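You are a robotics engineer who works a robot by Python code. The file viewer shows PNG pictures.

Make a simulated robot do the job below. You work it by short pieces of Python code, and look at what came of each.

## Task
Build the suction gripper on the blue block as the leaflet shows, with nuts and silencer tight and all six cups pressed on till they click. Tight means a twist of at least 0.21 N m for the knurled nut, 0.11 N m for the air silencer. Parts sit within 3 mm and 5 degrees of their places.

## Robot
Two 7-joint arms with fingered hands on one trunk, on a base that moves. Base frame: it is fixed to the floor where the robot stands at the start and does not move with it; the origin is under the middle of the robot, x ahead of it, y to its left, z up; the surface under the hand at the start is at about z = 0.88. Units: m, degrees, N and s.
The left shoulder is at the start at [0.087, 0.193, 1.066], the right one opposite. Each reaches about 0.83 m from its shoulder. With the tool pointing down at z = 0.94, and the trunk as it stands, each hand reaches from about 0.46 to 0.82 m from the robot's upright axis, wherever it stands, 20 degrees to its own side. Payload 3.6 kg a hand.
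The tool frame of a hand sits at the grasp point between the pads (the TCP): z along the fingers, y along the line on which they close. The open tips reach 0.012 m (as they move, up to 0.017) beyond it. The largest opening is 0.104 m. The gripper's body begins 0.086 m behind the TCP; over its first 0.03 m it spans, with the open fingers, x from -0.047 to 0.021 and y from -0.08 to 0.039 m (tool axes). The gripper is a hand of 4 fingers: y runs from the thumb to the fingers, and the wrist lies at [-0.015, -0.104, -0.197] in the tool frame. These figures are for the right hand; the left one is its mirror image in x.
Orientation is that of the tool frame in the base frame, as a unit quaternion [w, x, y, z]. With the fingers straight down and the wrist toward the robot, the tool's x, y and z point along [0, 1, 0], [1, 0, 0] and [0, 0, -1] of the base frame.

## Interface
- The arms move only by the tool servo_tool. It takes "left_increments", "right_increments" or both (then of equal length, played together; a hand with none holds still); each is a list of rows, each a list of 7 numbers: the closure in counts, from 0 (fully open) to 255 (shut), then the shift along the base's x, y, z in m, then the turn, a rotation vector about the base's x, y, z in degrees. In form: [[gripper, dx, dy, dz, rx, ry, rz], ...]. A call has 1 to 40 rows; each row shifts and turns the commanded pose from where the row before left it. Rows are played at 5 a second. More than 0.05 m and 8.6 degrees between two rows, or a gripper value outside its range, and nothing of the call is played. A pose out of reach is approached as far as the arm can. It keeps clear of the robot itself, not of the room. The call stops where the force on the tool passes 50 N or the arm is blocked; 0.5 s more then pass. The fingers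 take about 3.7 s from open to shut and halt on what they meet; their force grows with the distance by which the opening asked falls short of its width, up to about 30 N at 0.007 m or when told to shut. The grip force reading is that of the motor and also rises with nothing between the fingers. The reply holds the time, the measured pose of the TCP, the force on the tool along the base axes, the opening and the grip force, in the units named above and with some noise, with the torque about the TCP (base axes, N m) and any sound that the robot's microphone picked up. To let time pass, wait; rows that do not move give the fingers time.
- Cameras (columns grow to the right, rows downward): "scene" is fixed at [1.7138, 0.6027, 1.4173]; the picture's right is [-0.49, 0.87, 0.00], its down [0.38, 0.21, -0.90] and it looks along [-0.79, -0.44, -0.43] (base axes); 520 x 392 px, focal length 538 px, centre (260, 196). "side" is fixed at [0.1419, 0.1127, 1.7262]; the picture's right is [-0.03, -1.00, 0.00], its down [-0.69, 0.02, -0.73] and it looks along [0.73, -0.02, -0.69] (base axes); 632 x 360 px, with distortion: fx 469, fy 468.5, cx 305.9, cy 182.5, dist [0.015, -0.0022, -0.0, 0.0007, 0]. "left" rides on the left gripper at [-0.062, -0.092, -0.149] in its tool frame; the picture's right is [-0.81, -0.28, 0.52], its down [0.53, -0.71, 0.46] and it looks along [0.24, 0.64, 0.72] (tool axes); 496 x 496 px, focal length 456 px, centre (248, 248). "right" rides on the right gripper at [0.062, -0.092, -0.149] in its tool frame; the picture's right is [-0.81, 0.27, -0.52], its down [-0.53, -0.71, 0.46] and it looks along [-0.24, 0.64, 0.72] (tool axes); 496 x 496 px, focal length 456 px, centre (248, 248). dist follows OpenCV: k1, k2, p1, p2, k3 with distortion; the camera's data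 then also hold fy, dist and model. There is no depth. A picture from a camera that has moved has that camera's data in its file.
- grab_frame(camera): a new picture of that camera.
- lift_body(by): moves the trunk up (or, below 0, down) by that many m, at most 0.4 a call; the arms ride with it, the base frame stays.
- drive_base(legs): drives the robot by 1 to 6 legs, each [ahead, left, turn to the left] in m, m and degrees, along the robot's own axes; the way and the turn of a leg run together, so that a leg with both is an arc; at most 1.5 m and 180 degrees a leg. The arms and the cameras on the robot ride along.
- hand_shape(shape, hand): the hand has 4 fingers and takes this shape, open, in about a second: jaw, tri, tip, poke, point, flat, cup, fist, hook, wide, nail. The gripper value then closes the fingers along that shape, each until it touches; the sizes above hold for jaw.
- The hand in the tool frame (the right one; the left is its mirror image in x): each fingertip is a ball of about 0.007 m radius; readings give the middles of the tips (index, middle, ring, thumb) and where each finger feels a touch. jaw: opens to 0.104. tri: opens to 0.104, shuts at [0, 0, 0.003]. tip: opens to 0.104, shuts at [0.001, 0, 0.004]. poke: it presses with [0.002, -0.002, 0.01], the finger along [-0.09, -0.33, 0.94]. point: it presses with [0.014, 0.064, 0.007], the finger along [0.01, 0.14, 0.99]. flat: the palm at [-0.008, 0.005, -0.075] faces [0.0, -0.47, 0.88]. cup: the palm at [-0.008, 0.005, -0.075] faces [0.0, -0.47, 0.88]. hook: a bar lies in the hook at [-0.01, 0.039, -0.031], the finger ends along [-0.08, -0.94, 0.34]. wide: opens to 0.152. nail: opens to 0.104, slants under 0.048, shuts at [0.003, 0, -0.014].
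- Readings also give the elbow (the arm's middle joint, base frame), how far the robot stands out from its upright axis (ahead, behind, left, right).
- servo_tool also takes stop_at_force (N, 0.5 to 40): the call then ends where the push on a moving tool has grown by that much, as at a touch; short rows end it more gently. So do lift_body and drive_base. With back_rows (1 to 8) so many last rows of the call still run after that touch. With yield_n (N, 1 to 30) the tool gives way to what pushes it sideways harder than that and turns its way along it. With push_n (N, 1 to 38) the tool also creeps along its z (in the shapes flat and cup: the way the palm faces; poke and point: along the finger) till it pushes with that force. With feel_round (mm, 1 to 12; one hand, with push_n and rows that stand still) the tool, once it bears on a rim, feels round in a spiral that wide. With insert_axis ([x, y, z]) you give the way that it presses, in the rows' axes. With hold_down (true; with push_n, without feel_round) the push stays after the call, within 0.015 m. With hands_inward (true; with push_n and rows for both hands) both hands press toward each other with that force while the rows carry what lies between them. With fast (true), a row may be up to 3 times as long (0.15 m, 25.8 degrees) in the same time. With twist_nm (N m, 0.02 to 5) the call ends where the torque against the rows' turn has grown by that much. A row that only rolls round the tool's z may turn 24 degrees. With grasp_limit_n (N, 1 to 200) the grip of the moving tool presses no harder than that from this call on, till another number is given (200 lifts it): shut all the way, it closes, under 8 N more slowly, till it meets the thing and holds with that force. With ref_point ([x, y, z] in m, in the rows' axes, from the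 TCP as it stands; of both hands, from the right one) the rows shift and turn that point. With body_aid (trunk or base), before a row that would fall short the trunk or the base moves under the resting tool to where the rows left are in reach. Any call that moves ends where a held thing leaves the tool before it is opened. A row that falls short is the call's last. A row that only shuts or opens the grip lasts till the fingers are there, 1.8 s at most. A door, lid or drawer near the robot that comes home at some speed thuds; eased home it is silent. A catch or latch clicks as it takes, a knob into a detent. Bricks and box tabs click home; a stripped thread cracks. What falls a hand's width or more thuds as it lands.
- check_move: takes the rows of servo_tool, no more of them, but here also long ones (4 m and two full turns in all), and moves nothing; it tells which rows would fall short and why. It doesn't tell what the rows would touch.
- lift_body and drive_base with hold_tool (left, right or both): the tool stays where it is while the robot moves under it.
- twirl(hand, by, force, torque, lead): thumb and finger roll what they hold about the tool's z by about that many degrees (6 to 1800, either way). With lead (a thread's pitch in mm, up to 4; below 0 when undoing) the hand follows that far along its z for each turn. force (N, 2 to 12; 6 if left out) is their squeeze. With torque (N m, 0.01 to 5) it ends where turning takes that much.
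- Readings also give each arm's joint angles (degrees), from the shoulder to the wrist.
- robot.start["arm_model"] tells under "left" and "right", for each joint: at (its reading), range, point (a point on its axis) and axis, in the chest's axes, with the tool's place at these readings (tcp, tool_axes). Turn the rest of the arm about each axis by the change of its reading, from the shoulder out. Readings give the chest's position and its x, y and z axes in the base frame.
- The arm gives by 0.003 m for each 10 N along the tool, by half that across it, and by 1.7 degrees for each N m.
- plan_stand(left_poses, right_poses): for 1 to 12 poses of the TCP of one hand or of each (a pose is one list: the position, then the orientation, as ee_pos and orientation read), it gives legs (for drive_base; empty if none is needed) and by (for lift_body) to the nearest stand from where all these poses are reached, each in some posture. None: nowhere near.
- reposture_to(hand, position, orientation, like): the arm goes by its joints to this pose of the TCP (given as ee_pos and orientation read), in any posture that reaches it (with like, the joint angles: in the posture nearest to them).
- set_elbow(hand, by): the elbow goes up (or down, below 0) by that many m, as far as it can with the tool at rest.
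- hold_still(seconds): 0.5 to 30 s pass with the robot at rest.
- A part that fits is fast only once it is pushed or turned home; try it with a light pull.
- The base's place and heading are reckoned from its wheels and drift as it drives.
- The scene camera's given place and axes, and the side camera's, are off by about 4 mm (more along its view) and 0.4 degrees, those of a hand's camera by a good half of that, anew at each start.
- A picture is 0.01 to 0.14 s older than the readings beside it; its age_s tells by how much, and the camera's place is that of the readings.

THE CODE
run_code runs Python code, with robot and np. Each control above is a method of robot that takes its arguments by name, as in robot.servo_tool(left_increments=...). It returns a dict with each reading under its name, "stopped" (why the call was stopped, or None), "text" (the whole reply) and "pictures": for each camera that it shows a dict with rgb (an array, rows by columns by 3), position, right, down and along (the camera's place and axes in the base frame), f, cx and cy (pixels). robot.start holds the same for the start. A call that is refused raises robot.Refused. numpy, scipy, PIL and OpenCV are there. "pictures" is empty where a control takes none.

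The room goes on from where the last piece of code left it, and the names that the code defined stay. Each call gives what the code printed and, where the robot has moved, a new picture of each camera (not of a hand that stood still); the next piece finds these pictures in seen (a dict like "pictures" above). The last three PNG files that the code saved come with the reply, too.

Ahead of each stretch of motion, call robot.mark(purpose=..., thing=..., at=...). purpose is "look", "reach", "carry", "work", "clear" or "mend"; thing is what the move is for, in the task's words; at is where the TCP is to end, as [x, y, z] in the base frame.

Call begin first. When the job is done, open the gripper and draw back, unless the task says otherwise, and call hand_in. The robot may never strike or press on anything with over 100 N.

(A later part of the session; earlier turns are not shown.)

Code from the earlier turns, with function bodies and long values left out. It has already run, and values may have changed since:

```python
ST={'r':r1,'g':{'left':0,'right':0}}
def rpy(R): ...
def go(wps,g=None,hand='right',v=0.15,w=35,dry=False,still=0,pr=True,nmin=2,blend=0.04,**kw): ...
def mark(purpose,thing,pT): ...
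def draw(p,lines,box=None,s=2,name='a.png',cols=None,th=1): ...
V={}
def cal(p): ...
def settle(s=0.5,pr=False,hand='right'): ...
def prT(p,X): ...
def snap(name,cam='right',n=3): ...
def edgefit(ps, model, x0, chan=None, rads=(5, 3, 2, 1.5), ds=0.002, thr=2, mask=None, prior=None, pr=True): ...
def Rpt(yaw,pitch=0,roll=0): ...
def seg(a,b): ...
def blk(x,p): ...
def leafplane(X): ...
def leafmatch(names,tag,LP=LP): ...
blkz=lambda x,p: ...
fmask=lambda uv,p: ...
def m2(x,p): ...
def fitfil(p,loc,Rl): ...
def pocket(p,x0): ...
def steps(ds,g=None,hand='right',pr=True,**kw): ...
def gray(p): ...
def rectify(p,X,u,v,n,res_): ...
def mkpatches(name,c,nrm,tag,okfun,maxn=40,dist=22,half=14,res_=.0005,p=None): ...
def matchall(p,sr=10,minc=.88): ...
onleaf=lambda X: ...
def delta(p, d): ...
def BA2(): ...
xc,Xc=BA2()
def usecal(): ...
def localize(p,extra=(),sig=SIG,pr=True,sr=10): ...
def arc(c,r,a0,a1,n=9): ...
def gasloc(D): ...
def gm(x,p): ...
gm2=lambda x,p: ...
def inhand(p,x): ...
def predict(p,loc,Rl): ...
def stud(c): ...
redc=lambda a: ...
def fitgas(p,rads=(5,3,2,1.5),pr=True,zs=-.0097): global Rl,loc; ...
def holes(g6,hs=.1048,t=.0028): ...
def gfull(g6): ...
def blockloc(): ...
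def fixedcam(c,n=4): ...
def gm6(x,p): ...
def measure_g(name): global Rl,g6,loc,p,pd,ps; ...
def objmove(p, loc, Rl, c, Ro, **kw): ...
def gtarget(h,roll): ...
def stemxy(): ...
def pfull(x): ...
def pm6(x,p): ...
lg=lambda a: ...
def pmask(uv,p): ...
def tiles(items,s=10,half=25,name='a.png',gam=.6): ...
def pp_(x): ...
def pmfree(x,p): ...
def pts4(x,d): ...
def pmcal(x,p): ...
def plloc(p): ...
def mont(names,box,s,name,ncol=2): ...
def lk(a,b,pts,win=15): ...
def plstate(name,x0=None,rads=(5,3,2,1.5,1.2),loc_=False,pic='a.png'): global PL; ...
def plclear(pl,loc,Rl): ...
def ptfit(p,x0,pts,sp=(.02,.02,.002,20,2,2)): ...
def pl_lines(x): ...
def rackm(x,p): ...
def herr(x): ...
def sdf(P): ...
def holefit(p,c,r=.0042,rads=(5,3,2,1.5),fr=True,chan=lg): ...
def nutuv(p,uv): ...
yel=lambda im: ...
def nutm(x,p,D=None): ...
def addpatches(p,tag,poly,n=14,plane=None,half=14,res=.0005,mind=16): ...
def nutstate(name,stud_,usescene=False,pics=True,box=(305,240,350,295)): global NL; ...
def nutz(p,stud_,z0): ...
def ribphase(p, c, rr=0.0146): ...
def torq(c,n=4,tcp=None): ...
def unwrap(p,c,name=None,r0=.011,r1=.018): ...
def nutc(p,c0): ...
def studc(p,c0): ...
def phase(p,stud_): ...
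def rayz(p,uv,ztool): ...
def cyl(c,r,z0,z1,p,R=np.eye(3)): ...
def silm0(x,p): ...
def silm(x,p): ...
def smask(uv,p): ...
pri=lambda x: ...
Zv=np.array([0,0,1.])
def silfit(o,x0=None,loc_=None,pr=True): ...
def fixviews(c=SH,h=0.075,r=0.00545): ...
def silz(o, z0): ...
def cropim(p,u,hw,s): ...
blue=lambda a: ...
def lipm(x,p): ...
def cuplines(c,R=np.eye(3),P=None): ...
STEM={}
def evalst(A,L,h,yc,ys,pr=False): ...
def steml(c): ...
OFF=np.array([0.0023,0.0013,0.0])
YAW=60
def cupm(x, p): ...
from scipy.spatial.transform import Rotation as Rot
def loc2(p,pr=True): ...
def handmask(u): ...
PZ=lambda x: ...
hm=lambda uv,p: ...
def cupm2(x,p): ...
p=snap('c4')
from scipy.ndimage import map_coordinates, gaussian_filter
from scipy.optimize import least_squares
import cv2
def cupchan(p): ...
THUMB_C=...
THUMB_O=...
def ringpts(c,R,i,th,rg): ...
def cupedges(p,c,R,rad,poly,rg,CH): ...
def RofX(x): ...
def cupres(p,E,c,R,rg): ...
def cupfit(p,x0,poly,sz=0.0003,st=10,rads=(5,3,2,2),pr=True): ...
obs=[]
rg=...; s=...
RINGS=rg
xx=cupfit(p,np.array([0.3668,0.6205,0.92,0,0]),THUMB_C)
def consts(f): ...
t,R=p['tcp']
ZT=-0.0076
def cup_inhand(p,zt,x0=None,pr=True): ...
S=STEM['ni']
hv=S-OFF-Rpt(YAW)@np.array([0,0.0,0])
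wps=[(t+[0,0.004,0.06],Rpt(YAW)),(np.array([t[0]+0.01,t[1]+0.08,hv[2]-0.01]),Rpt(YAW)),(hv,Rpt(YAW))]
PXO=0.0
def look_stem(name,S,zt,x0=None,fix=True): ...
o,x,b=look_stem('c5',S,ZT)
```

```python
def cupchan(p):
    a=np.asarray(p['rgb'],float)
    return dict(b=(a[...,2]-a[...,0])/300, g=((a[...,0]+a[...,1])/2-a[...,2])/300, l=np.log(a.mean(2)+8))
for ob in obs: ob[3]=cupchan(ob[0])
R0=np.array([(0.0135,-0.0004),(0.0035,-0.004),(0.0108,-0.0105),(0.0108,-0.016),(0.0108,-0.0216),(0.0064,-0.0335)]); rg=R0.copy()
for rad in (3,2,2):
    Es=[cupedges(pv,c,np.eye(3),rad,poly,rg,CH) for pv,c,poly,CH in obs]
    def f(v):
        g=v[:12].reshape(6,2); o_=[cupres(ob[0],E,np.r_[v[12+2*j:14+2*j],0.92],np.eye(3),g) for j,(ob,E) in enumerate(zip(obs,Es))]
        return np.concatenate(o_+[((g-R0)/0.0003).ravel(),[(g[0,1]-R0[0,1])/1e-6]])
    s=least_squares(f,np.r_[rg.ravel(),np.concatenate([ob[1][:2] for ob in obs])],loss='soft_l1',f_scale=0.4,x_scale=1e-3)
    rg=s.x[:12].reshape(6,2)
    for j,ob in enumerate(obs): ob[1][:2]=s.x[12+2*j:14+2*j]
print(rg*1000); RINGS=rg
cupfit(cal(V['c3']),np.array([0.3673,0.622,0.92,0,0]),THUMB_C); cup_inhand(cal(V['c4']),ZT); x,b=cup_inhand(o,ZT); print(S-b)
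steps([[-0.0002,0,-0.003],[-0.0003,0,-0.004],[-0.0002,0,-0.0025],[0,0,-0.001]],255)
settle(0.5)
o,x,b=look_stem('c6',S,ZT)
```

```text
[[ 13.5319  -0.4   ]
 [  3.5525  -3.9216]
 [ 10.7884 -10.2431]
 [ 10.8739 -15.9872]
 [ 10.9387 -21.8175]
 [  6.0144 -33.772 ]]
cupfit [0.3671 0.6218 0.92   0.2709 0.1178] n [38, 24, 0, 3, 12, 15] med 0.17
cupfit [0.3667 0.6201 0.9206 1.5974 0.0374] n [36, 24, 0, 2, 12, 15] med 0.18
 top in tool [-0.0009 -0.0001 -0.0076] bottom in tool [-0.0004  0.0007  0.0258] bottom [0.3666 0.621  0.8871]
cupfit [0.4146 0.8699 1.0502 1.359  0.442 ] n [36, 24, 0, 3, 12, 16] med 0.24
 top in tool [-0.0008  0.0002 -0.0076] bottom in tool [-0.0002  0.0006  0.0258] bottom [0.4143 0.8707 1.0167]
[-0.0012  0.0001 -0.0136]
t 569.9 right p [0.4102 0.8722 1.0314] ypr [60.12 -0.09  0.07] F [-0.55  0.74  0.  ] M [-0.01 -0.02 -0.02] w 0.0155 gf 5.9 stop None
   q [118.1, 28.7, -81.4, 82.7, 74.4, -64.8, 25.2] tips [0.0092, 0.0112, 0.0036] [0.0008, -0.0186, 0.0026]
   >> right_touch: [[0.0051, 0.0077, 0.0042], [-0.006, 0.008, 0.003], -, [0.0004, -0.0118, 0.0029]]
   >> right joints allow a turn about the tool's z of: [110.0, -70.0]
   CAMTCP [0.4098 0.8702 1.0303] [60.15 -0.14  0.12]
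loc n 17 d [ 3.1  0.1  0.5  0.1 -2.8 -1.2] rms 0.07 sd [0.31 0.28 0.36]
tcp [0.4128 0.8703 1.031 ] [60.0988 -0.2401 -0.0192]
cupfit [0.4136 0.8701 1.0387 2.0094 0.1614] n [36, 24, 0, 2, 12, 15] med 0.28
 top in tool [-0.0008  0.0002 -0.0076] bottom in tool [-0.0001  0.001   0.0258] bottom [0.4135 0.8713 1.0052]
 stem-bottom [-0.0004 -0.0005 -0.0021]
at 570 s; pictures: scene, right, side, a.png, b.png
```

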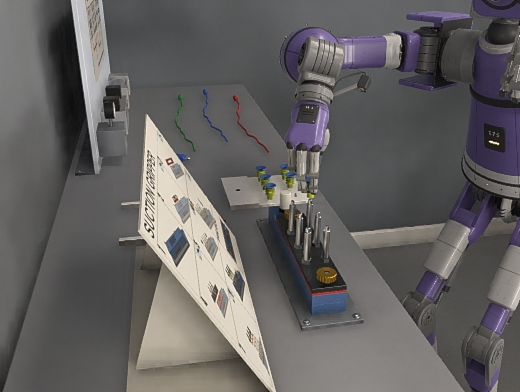

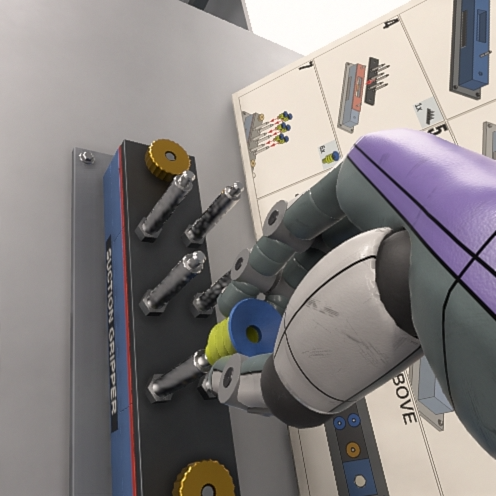

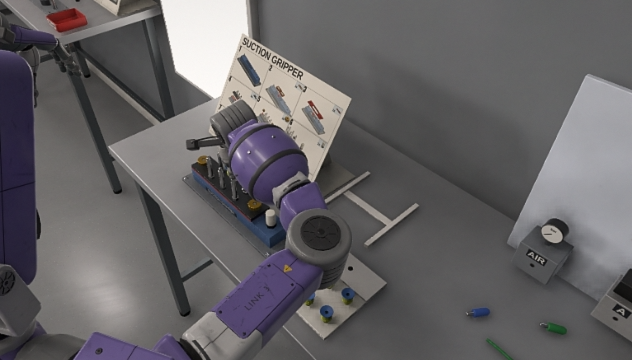

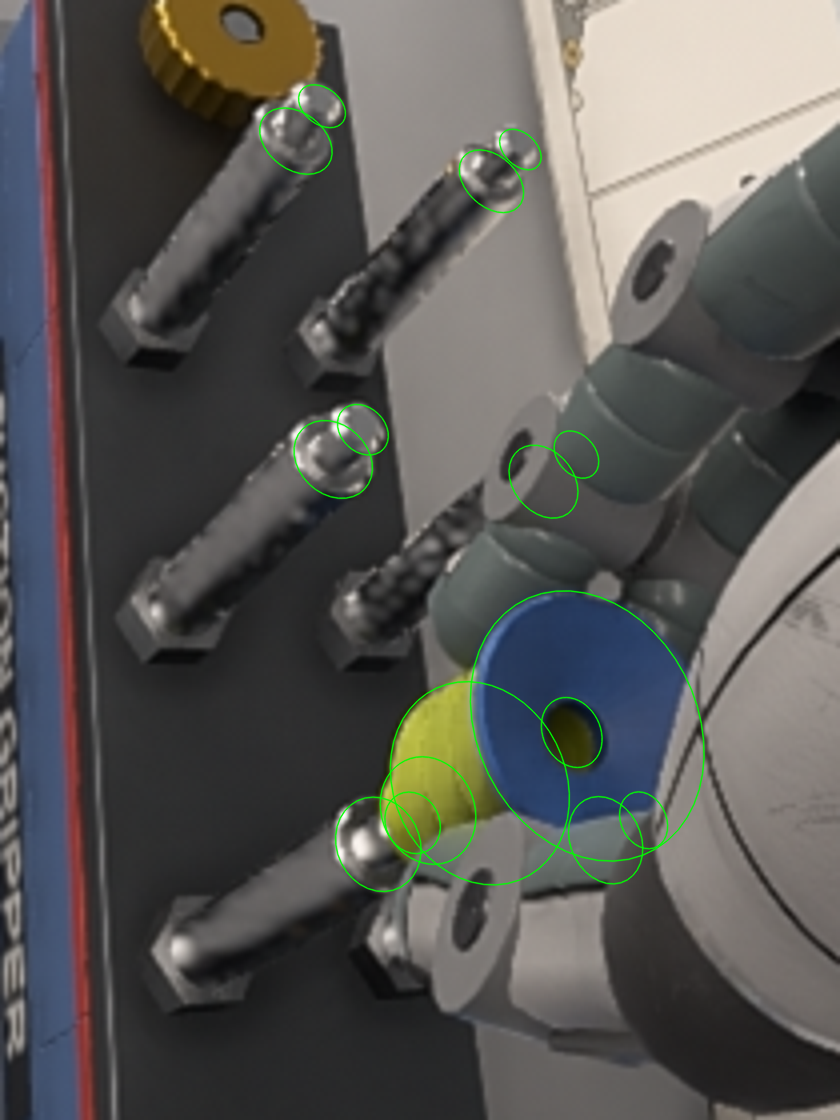

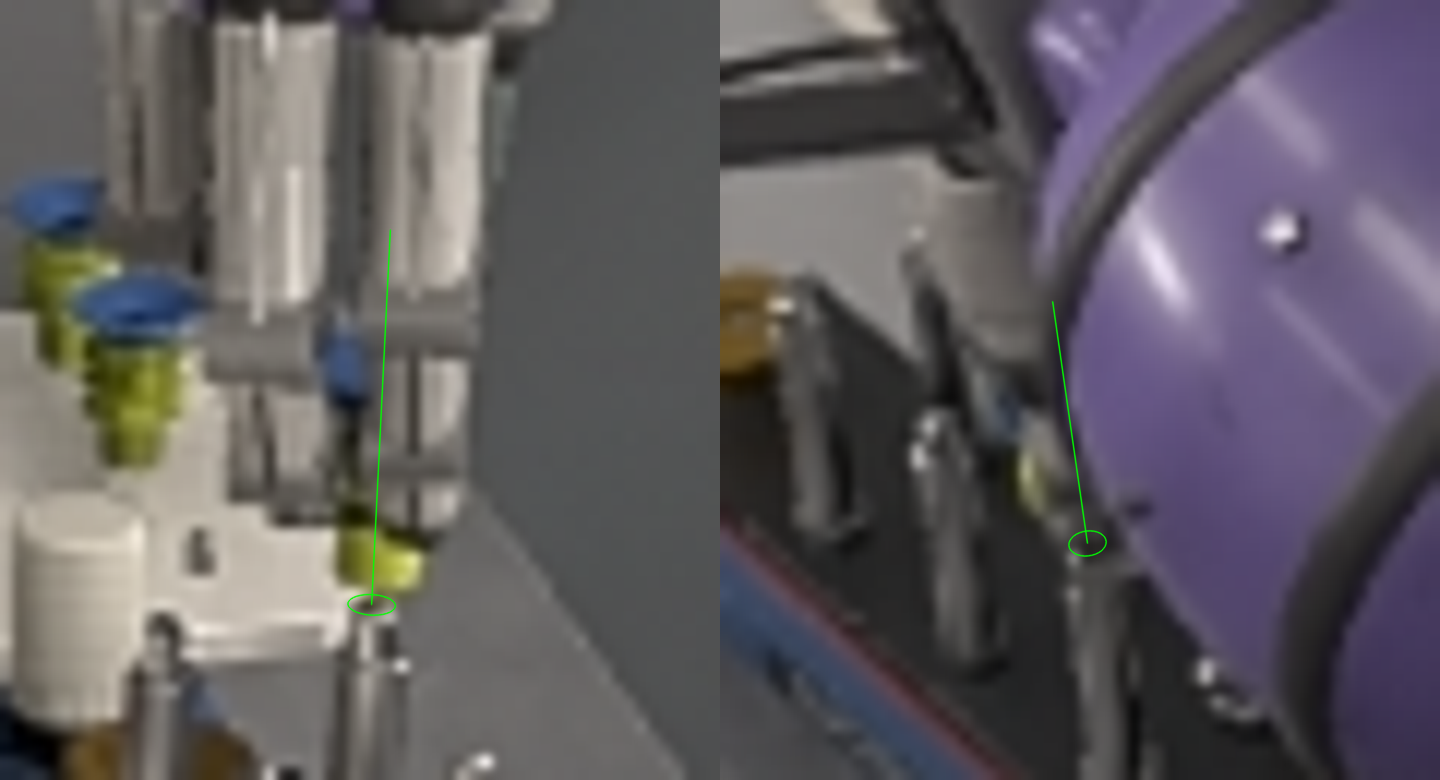

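```python
steps([[0,0,-0.001]]*12,255,stop_at_force=2.5)
settle(0.5,True)
o,x,b=look_stem('c7',S,ZT)
```

```text
t 573.3 right p [0.409  0.8723 1.0199] ypr [60.12 -0.09  0.07] F [ 0.54 -0.6   0.4 ] M [ 0.01 -0.01 -0.01] w 0.0147 gf 6.0 stop None
   q [117.0, 28.7, -81.7, 82.8, 73.4, -63.9, 25.5] tips [0.0096, 0.013, 0.0037] [0.0003, -0.0166, 0.0032]
   >> right_touch: [[0.0048, 0.0088, 0.0047], [-0.0073, 0.008, 0.0037], -, [0.0008, -0.0113, 0.0036]]
   >> right joints allow a turn about the tool's z of: [120.0, -70.0]
   CAMTCP [0.4103 0.8716 1.0204] [60.21 -0.15  0.  ]
t 573.8 right p [0.409  0.8723 1.02  ] ypr [60.12 -0.16 -0.02] F [-0.19 -0.37  0.93] M [0.   0.   0.02] w 0.0147 gf 5.9 stop None
   q [117.0, 28.7, -81.7, 82.8, 73.4, -63.9, 25.5] tips [0.0096, 0.013, 0.0037] [0.0004, -0.017, 0.003]
   >> right_touch: [[0.0064, 0.0078, 0.0041], [-0.0071, 0.0079, 0.0041], -, [-0.0006, -0.0119, 0.0028]]
   CAMTCP [0.4103 0.8716 1.0205] [60.21 -0.16 -0.01]
loc n 17 d [ 2.7 -0.5 -0.4  1.5 -0.7 -1.5] rms 0.06 sd [0.31 0.27 0.34]
tcp [0.413  0.8711 1.0201] [60.1241 -0.2494  0.0006]
cupfit [0.4139 0.8715 1.0277 0.7972 0.2659] n [37, 24, 0, 3, 12, 16] med 0.21
 top in tool [-0.0005  0.0008 -0.0076] bottom in tool [-0.0002  0.001   0.0259] bottom [0.4137 0.872  0.9942]
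 stem-bottom [-0.0006 -0.0012  0.0089]
at 574 s; pictures: scene, right, side, a.png, b.png
```

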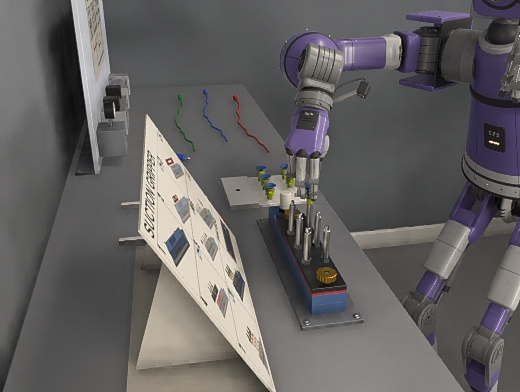

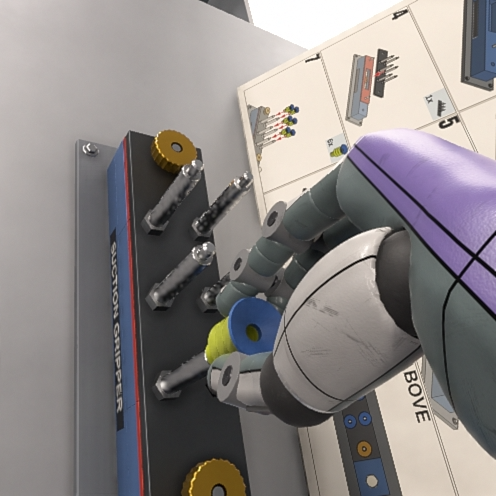

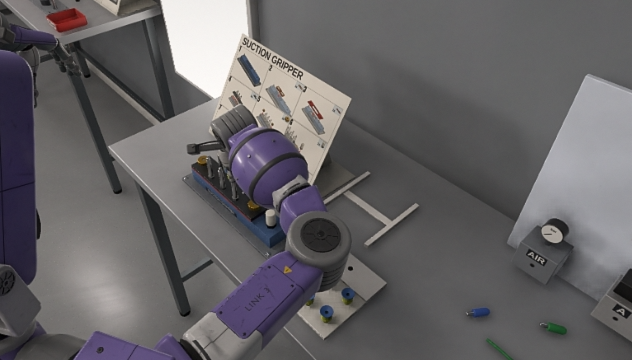

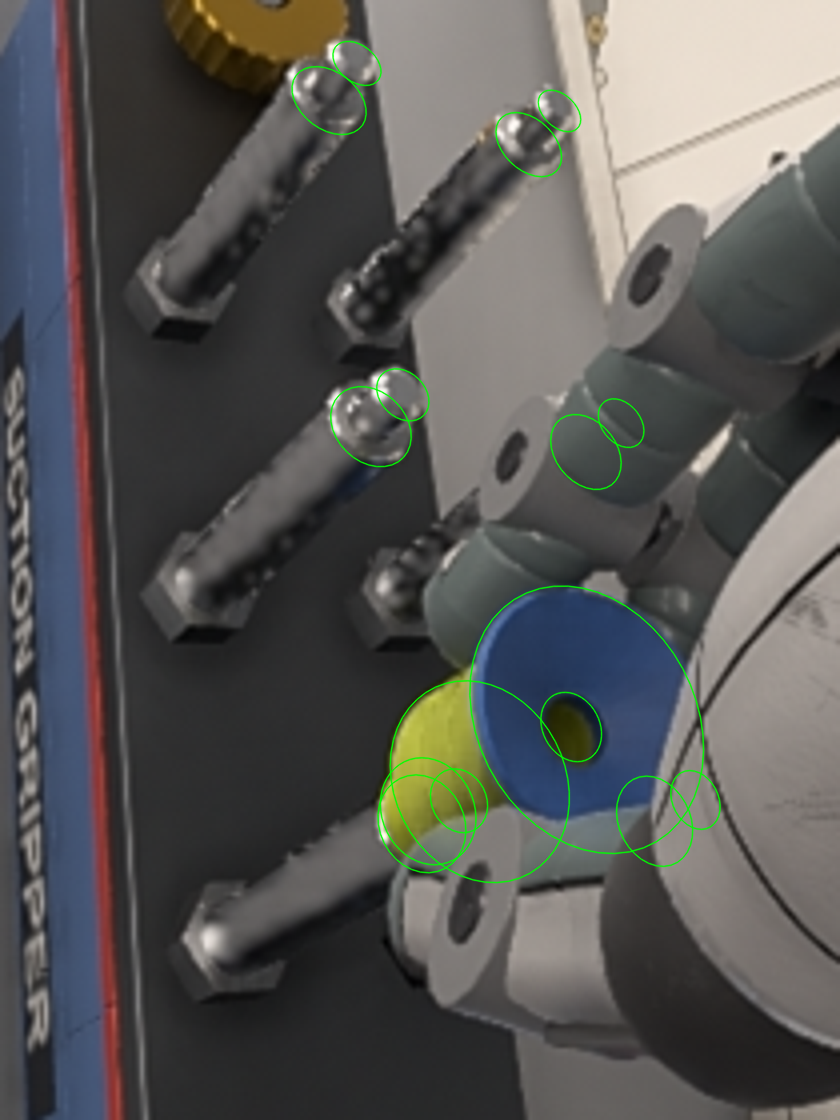

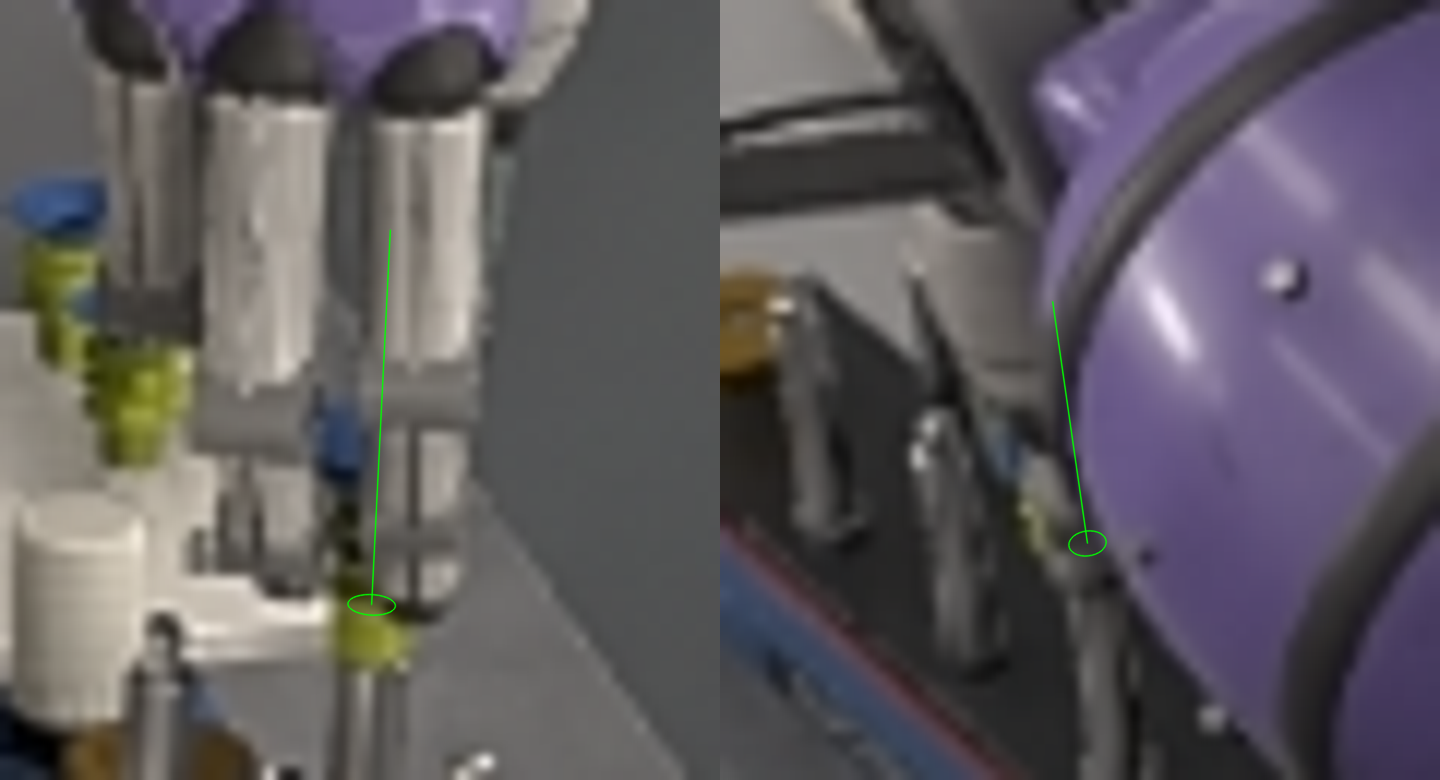

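```python
mark('work','suction cup 1',S+Zv*0.015)
steps([[0,0,0]],255,grasp_limit_n=18)
steps([[0,0,-0.0005]]*12,255,stop_at_force=10)
settle(0.5,True)
o,x,b=look_stem('c8',S,ZT)
```

```text
t 574.5 right p [0.409  0.8722 1.0198] ypr [60.12 -0.16 -0.02] F [-0.02  0.11  0.91] M [-0.02  0.03  0.  ] w 0.0136 gf 18.7 stop None
   q [117.0, 28.7, -81.7, 82.8, 73.4, -63.9, 25.5] tips [0.0089, 0.0126, 0.0038] [0.0006, -0.0156, 0.0034]
   >> right_touch: [[0.0064, 0.0075, 0.004], [-0.0061, 0.0084, 0.0041], -, [0.001, -0.0123, 0.0031]]
   >> right joints allow a turn about the tool's z of: [120.0, -70.0]
   CAMTCP [0.4104 0.8715 1.0201] [60.21 -0.13 -0.01]
t 577.1 right p [0.4086 0.8709 1.0196] ypr [60.12 -0.41  0.04] F [ 0.53 -0.46  8.1 ] M [-0.02 -0.04  0.01] w 0.0132 gf 17.9 stop None
   q [116.7, 28.9, -81.6, 83.2, 73.0, -63.6, 25.7] tips [0.0089, 0.0126, 0.0038] [0.0004, -0.0164, 0.0021]
   >> right_touch: [[0.006, 0.0079, 0.0044], [-0.0067, 0.0081, 0.0044], -, [-0.0002, -0.0111, 0.0022]]
   >> right joints allow a turn about the tool's z of: [110.0, -70.0]
   CAMTCP [0.4104 0.8709 1.0189] [60.16 -0.49 -0.01]
t 577.6 right p [0.4085 0.8709 1.0196] ypr [60.12 -0.41  0.04] F [-0.1  -0.55  7.83] M [ 0.02 -0.01  0.01] w 0.0132 gf 17.9 stop None
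   q [116.7, 28.9, -81.6, 83.2, 73.0, -63.6, 25.7] tips [0.0089, 0.0126, 0.0038] [0.0004, -0.0164, 0.0021]
   >> right_touch: [[0.0055, 0.0081, 0.0044], [-0.0068, 0.0083, 0.0039], -, [0.0003, -0.0102, 0.0019]]
   CAMTCP [0.4105 0.8709 1.0189] [60.17 -0.48 -0.01]
loc n 17 d [ 2.   0.1 -0.1  0.7 -0.7 -1.5] rms 0.07 sd [0.31 0.26 0.33]
tcp [0.4124 0.871  1.0188] [60.0841 -0.5401 -0.0283]
cupfit [0.4146 0.8723 1.0264 0.2507 0.9184] n [38, 24, 0, 3, 12, 16] med 0.26
 top in tool [-0.0013  0.0022 -0.0076] bottom in tool [-0.0007  0.0018  0.0259] bottom [0.4141 0.8724 0.9929]
 stem-bottom [-0.0009 -0.0016  0.0102]
at 578 s; pictures: scene, side, a.png, b.png
```

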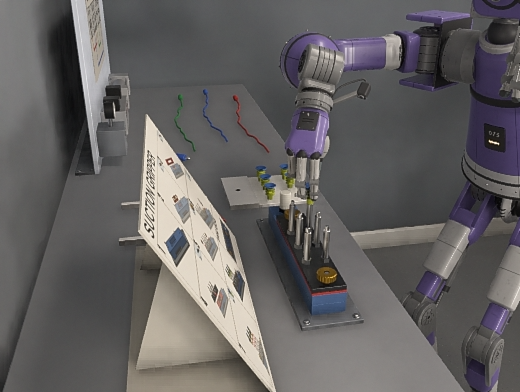

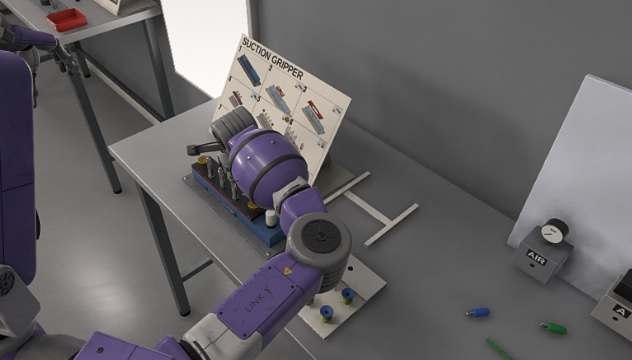

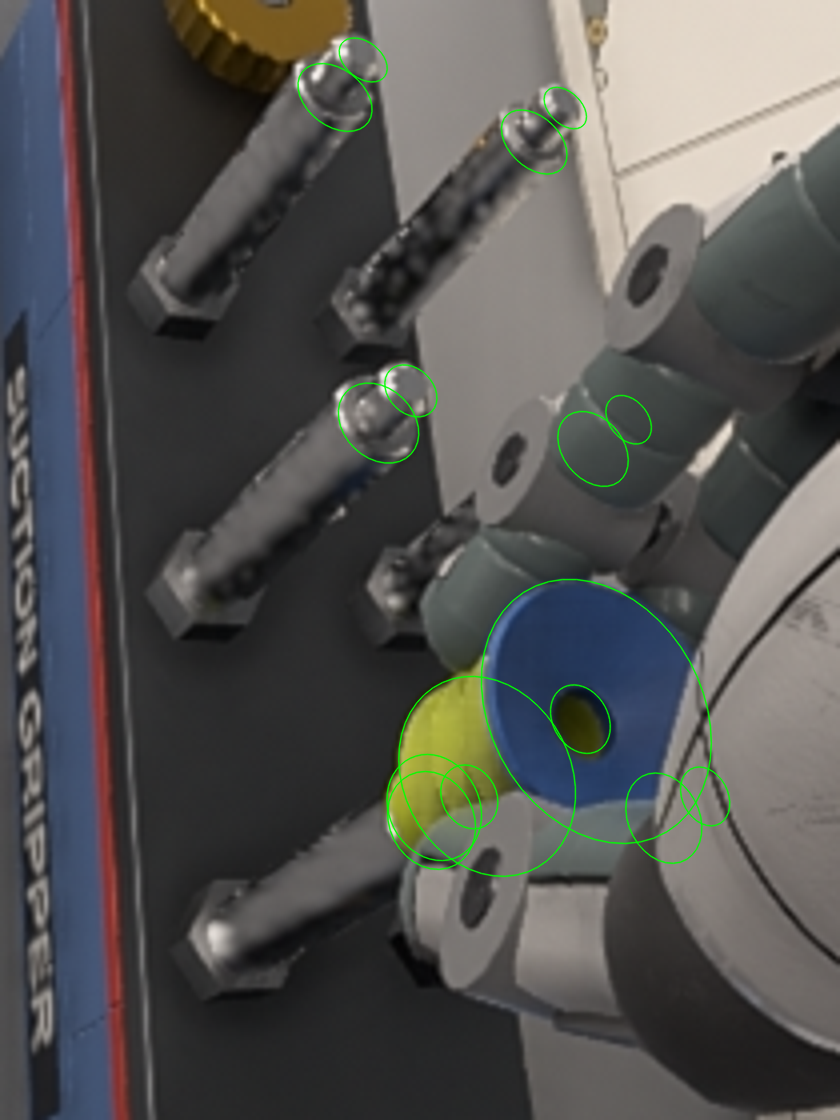

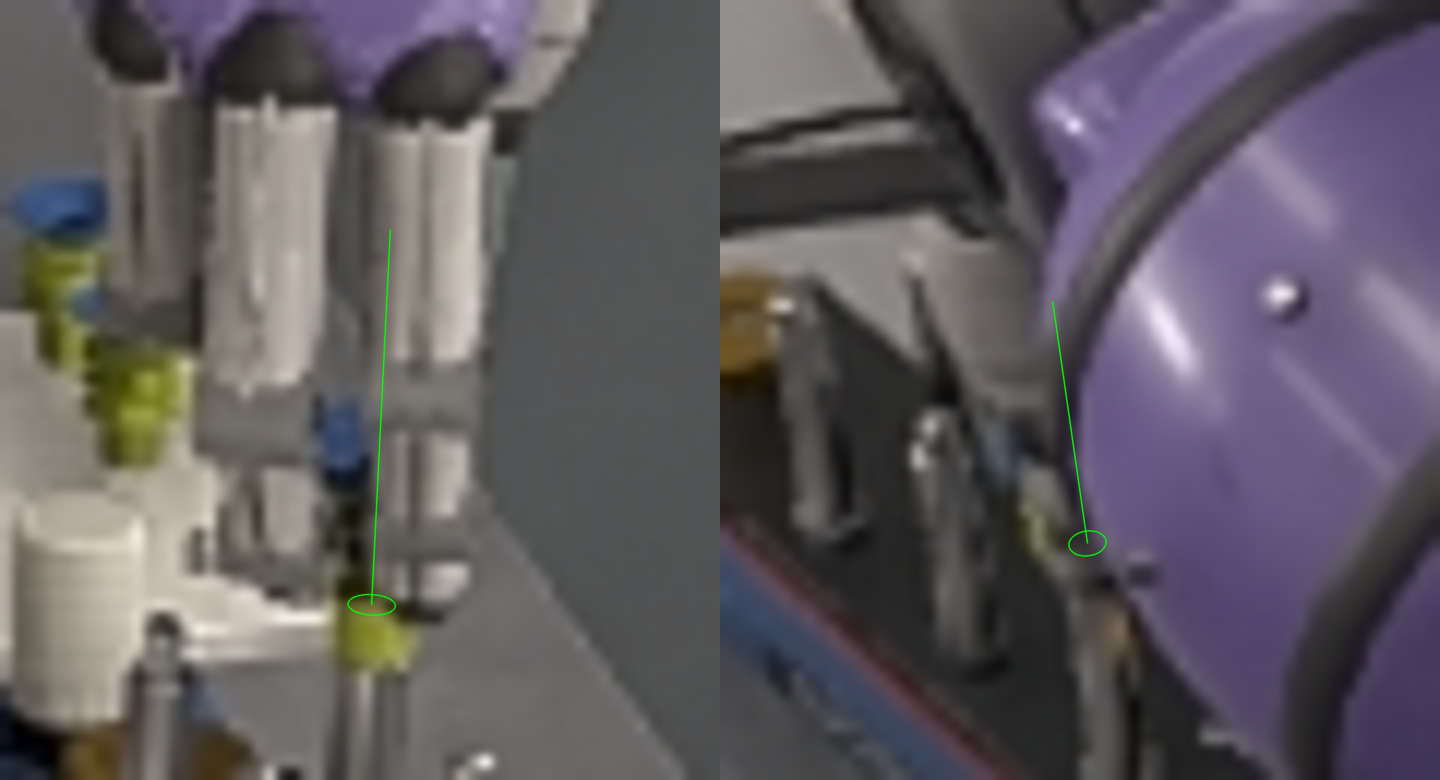

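```python
r=steps([[0,0,-0.0006]]*9,255,stop_at_force=8,grasp_limit_n=24)
print(ST['r']['text'])
o,x,b=look_stem('c9',S,ZT-0.002)
```

```text
t 580.0 right p [0.4169 0.8695 1.0156] ypr [59.71 -0.45 -0.37] F [15.14  2.48 -0.5 ] M [ 0.15 -0.17 -0.05] w 0.01 gf 23.9 stop stopped in row 9 (right hand): the force on the tool changed by as much as was asked; the commanded pose now lies on the row's line, as far along as the tool got
   q [116.5, 29.1, -81.6, 83.0, 72.3, -63.7, 25.6] tips [0.0114, 0.0135, 0.003] [-0.0054, -0.0113, 0.0005]
   >> right_touch: [[0.0092, 0.0086, 0.0043], [-0.0022, 0.0039, 0.0077], -, [-0.0023, -0.0092, -0.0025]]
   >> right joints allow a turn about the tool's z of: [110.0, -70.0]
   >> heard: snap
   >> stopped in row 9 (right hand): the force on the tool changed by as much as was asked; the commanded pose now lies on the row's line, as far along as the tool got
   CAMTCP [0.418  0.8679 1.0148] [59.7  -0.49 -0.53]
t: 580.0
left_ee_pos: [0.9263, 0.5717, 1.2476]
left_orientation: [-0.001, 0.819, 0.574, 0.001]
left_force: [-0.5, 0.5, 1.0]
left_wrist_torque: [0.04, 0.01, -0.02]
left_width: 0.1039
left_grasp_force: 0.1
left_shape: jaw
left_fingertips: [[-0.007, 0.058, 0.0024], [0.0112, 0.059, 0.0046], [0.028, 0.0598, 0.0], [0.0, -0.0596, 0.002]]
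left_joint angles: [121.9, 45.5, -41.2, 95.4, 68.1, -114.5, 35.3]
left_elbow: [0.7623, 0.7876, 1.2141]
right_ee_pos: [0.9298, 0.2558, 1.0156]
right_orientation: [0.005, 0.638, 0.77, 0.001]
right_force: [11.8, -9.8, -0.5]
right_wrist_torque: [-0.03, -0.23, -0.05]
right_width: 0.01
right_grasp_force: 23.9
right_shape: tri
right_fingertips: [[0.0114, 0.0135, 0.003], [-0.0064, 0.0064, 0.0009], [-0.025, -0.0034, -0.0657], [-0.0054, -0.0113, 0.0005]]
right_touch: [[0.0092, 0.0086, 0.0043], [-0.0022, 0.0039, 0.0077], -, [-0.0023, -0.0092, -0.0025]]
right_joint angles: [116.5, 29.1, -81.6, 83.0, 72.3, -63.7, 25.6]
right_elbow: [0.5731, 0.0895, 1.1766]
right joints allow a turn about the tool's z of: [110.0, -70.0]
trunk travel left (down, up): [-0.409, 0.127]
robot x, y, heading: [0.3489, 0.5108, -20.3]
stands out: [0.685, 0.26, 0.479, 0.391]
chest position: [0.3969, 0.4925, 1.1858]
chest axes: [[0.8339, -0.3008, -0.4628], [0.3399, 0.9405, 0.0011], [0.4349, -0.1582, 0.8865]]
heard: snap
stopped in row 9 (right hand): the force on the tool changed by as much as was asked; the commanded pose now lies on the row's line, as far along as the tool got
loc n 17 d [-1.7 -0.6  2.4  0.7  0.6  0.5] rms 0.06 sd [0.31 0.25 0.34]
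tcp [0.4163 0.8673 1.0172] [59.7288 -0.5099 -0.4772]
cupfit [0.4156 0.8651 1.0268 9.7144 3.5856] n [6, 2, 0, 0, 0, 9] med 0.36
 top in tool [-0.0006 -0.0022 -0.0096] bottom in tool [0.0044 0.0013 0.0233] bottom [0.4135 0.8707 0.9938]
 stem-bottom [-0.0003  0.0001  0.0093]
at 580 s; pictures: scene, right, side, a.png, b.png
```

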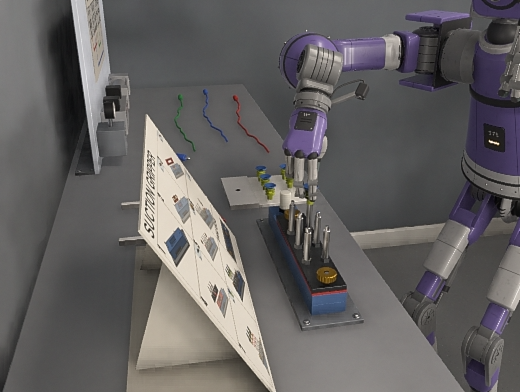

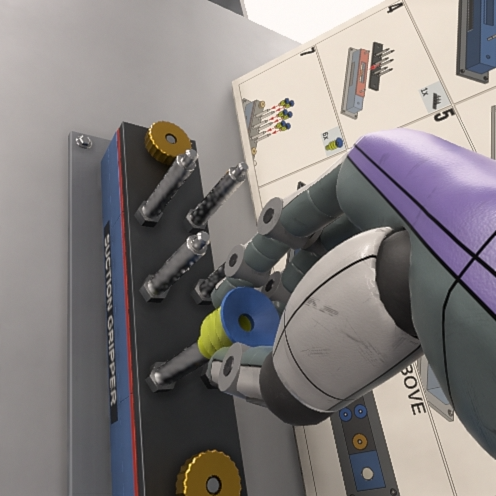

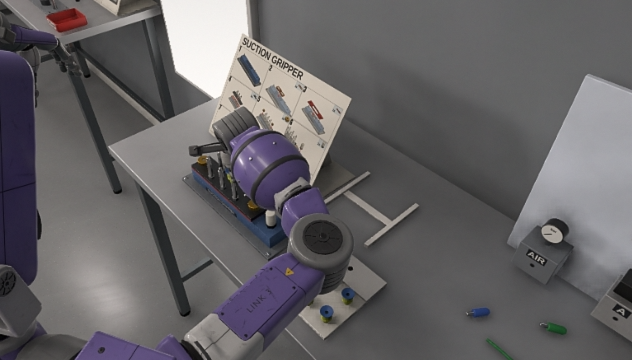

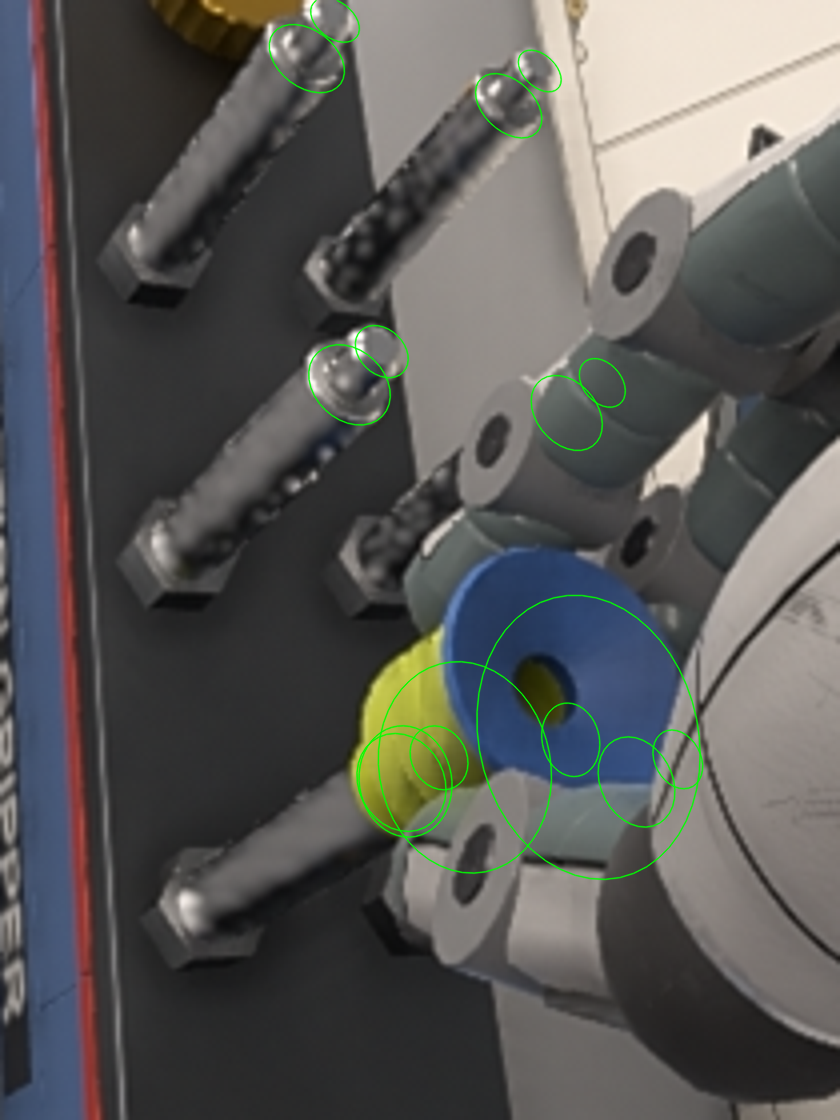

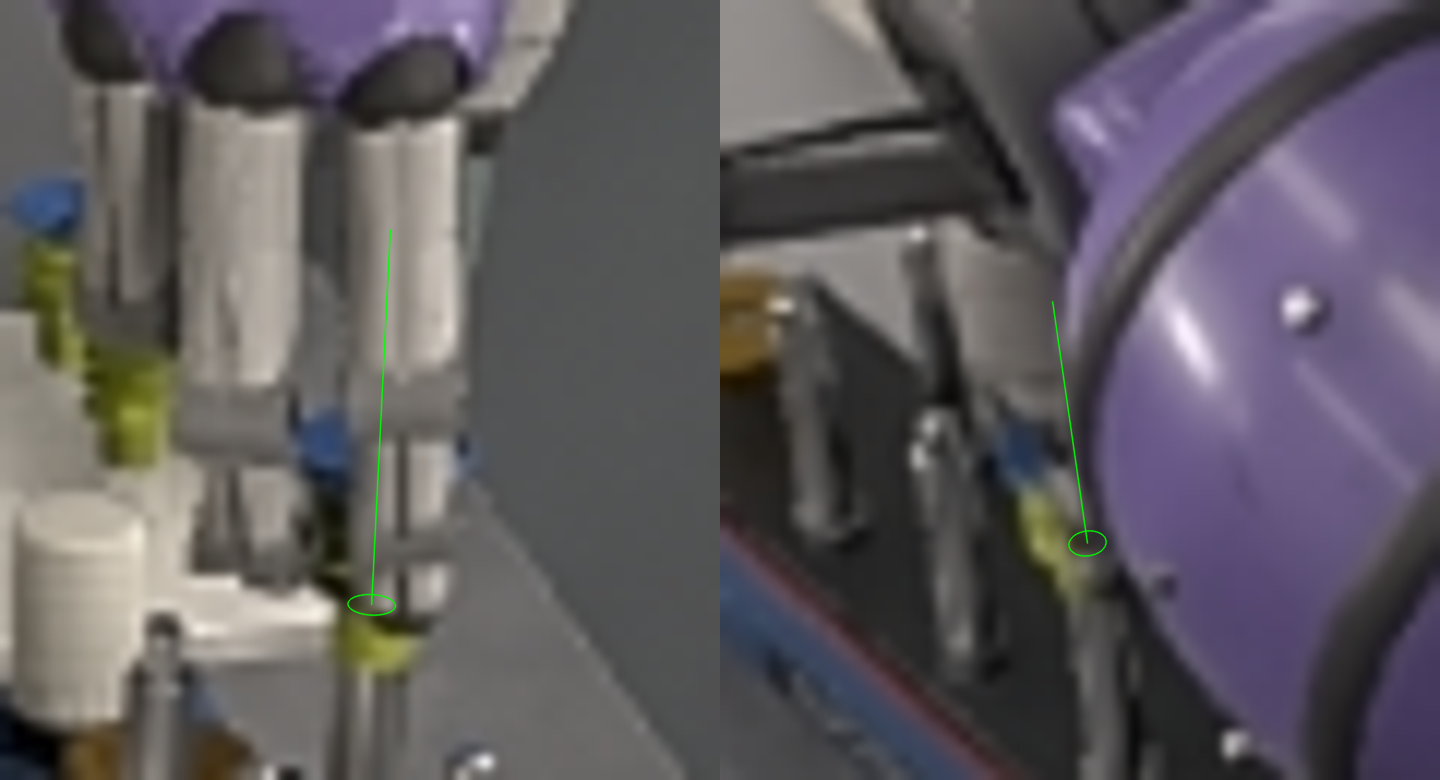

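```python
steps([[0,0,0]]*2,255,grasp_limit_n=6)
settle(0.5,True)
print(ST['r']['right_fingertips'])
p=snap('c10'); o=loc2(p); print(o['tcp'][0])
def cup_on(o,S,poly=THUMB_C,z0=1.0275,pr=True):
    CH=cupchan(o); x=np.r_[S[:2],z0,0,0]
    for rad in (5,3,2,2):
        E=cupedges(o,x[:3],RofX(x),rad,poly,RINGS,CH)
        def f(x):
            b=x[:3]+RofX(x)@np.array([0,0,-0.029])
            return np.r_[cupres(o,E,x[:3],RofX(x),RINGS)*0.5,np.repeat((b[:2]-S[:2])/0.0002/4,16)]
        s=least_squares(f,x,loss='soft_l1',f_scale=0.25,x_scale=[1e-3,1e-3,1e-3,1,1]); x=s.x
    if pr: print('cup_on',x,len(E),np.median(abs(s.fun[:len(E)]))*2)
    return x
x=cup_on(o,S)
draw(o,cuplines(x[:3],RofX(x),[tuple(RINGS[i]) for i in (0,1,4,5)]),(110,200,320,430),4,'a.png')
```

```text
t 580.9 right p [0.4172 0.8705 1.0159] ypr [59.96  0.    0.  ] F [12.27 -0.77  0.37] M [ 0.08 -0.   -0.02] w 0.0076 gf 6.5 stop None
   q [116.4, 28.9, -81.3, 82.1, 73.2, -63.7, 24.6] tips [0.0092, 0.013, 0.0043] [-0.0095, -0.008, 0.0002]
   >> right_touch: [[0.0097, 0.0072, 0.0042], -, -, [-0.0039, -0.0081, -0.008]]
   >> right joints allow a turn about the tool's z of: [110.0, -70.0]
   CAMTCP [0.4178 0.8693 1.0143] [59.9  -0.08  0.02]
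t 581.4 right p [0.4169 0.8704 1.016 ] ypr [60.03  0.    0.  ] F [12.77 -1.72  1.54] M [0.07 0.   0.  ] w 0.0075 gf 6.0 stop None
   q [116.4, 28.8, -81.4, 82.1, 73.2, -63.8, 24.6] tips [0.009, 0.0131, 0.0046] [-0.0085, -0.0095, 0.0016]
   >> right_touch: [[0.0095, 0.0095, 0.0052], -, -, [-0.0022, -0.0079, -0.006]]
   CAMTCP [0.4174 0.8694 1.0144] [59.94 -0.02 -0.03]
[[0.009, 0.0131, 0.0046], [-0.0091, 0.0044, 0.0019], [-0.025, -0.0034, -0.0657], [-0.0085, -0.0095, 0.0016]]
loc n 18 d [ 2.5 -0.9  1.1  1.3 -2.  -0.5] rms 0.11 sd [0.28 0.22 0.3 ]
[0.4199 0.8684 1.0155]
cup_on [ 0.413   0.871   1.0272 -0.2147 -0.1248] 113 0.26319918170484313
at 581 s; pictures: scene, side, a.png
```

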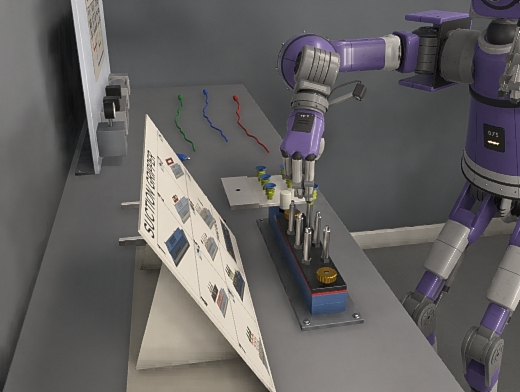

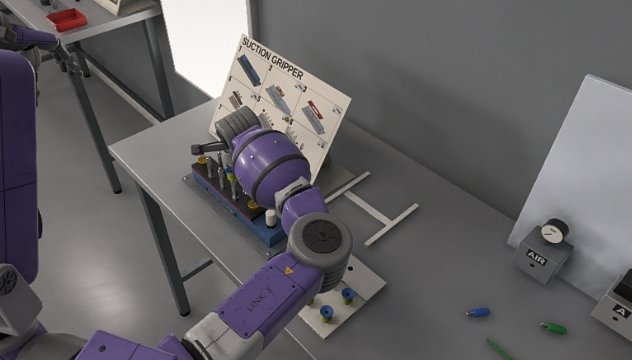

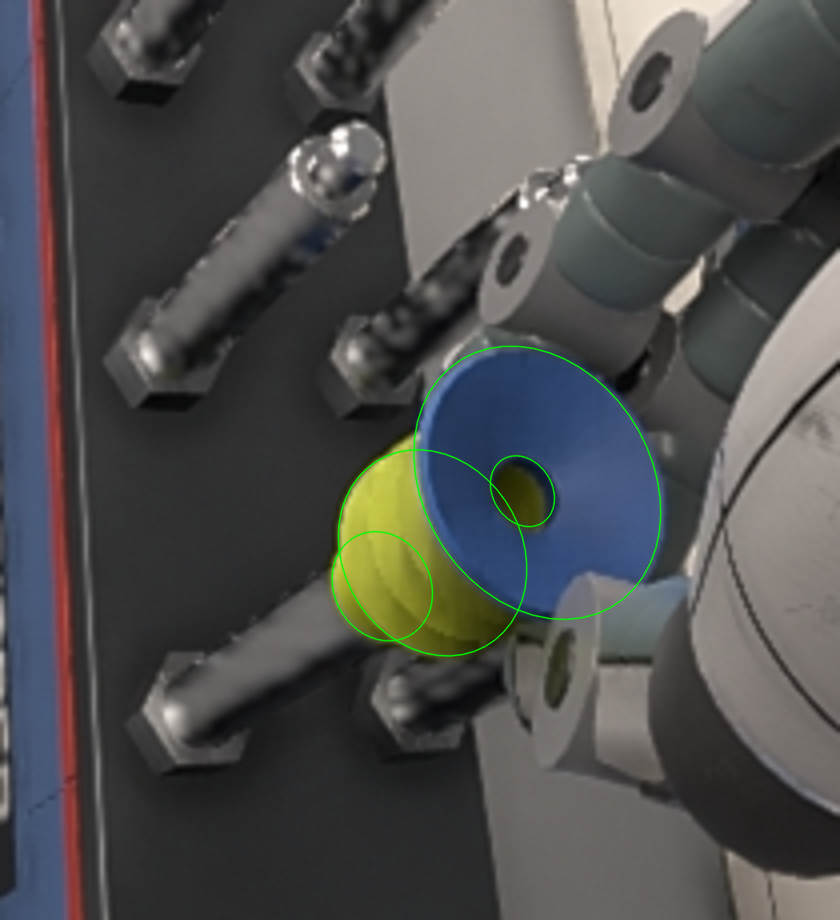

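```python
steps([[0,0,0]],165)
settle(1.0,True)
print(ST['r']['right_fingertips'])
p=snap('c11'); o=loc2(p); t,R=o['tcp']; print(t)
x=cup_on(o,S,THUMB_O); print(R.T@(x[:3]-t))
draw(o,cuplines(x[:3],RofX(x),[tuple(RINGS[i]) for i in (0,1,4,5)]),(110,200,320,430),4,'a.png')
```

```text
t 584.3 right p [0.42   0.8691 1.017 ] ypr [60.03  0.    0.  ] F [ 0.62  0.09 -0.03] M [-0.02  0.01 -0.02] w 0.0371 gf 0.1 stop None
   q [116.3, 28.9, -81.2, 81.2, 73.6, -63.6, 23.6] tips [0.0086, 0.0257, 0.0044] [-0.0002, -0.0265, 0.0032]
   >> right joints allow a turn about the tool's z of: [110.0, -60.0]
   CAMTCP [0.4205 0.8682 1.0164] [59.86 -0.02 -0.16]
t 585.3 right p [0.42  0.869 1.017] ypr [60.03  0.    0.  ] F [-0.03  0.05 -0.17] M [ 0.05 -0.    0.02] w 0.0373 gf 0.0 stop None
   q [116.3, 28.9, -81.2, 81.2, 73.6, -63.6, 23.6] tips [0.0086, 0.0257, 0.0044] [-0.0002, -0.0265, 0.0032]
   CAMTCP [0.4206 0.8681 1.0164] [59.85 -0.02 -0.16]
[[0.0086, 0.0257, 0.0044], [-0.0086, 0.0256, 0.0039], [-0.0244, -0.0061, -0.055], [-0.0002, -0.0265, 0.0032]]
loc n 16 d [ 2.1 -0.6 -0.5  1.3  0.3  0.1] rms 0.07 sd [0.3  0.24 0.34]
[0.4227 0.8674 1.0159]
cup_on [ 0.4129  0.8713  1.0274 -0.6698 -0.2539] 151 0.320001932567729
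[ 0.0104 -0.0016 -0.0115]
at 585 s; pictures: scene, right, side, a.png
```

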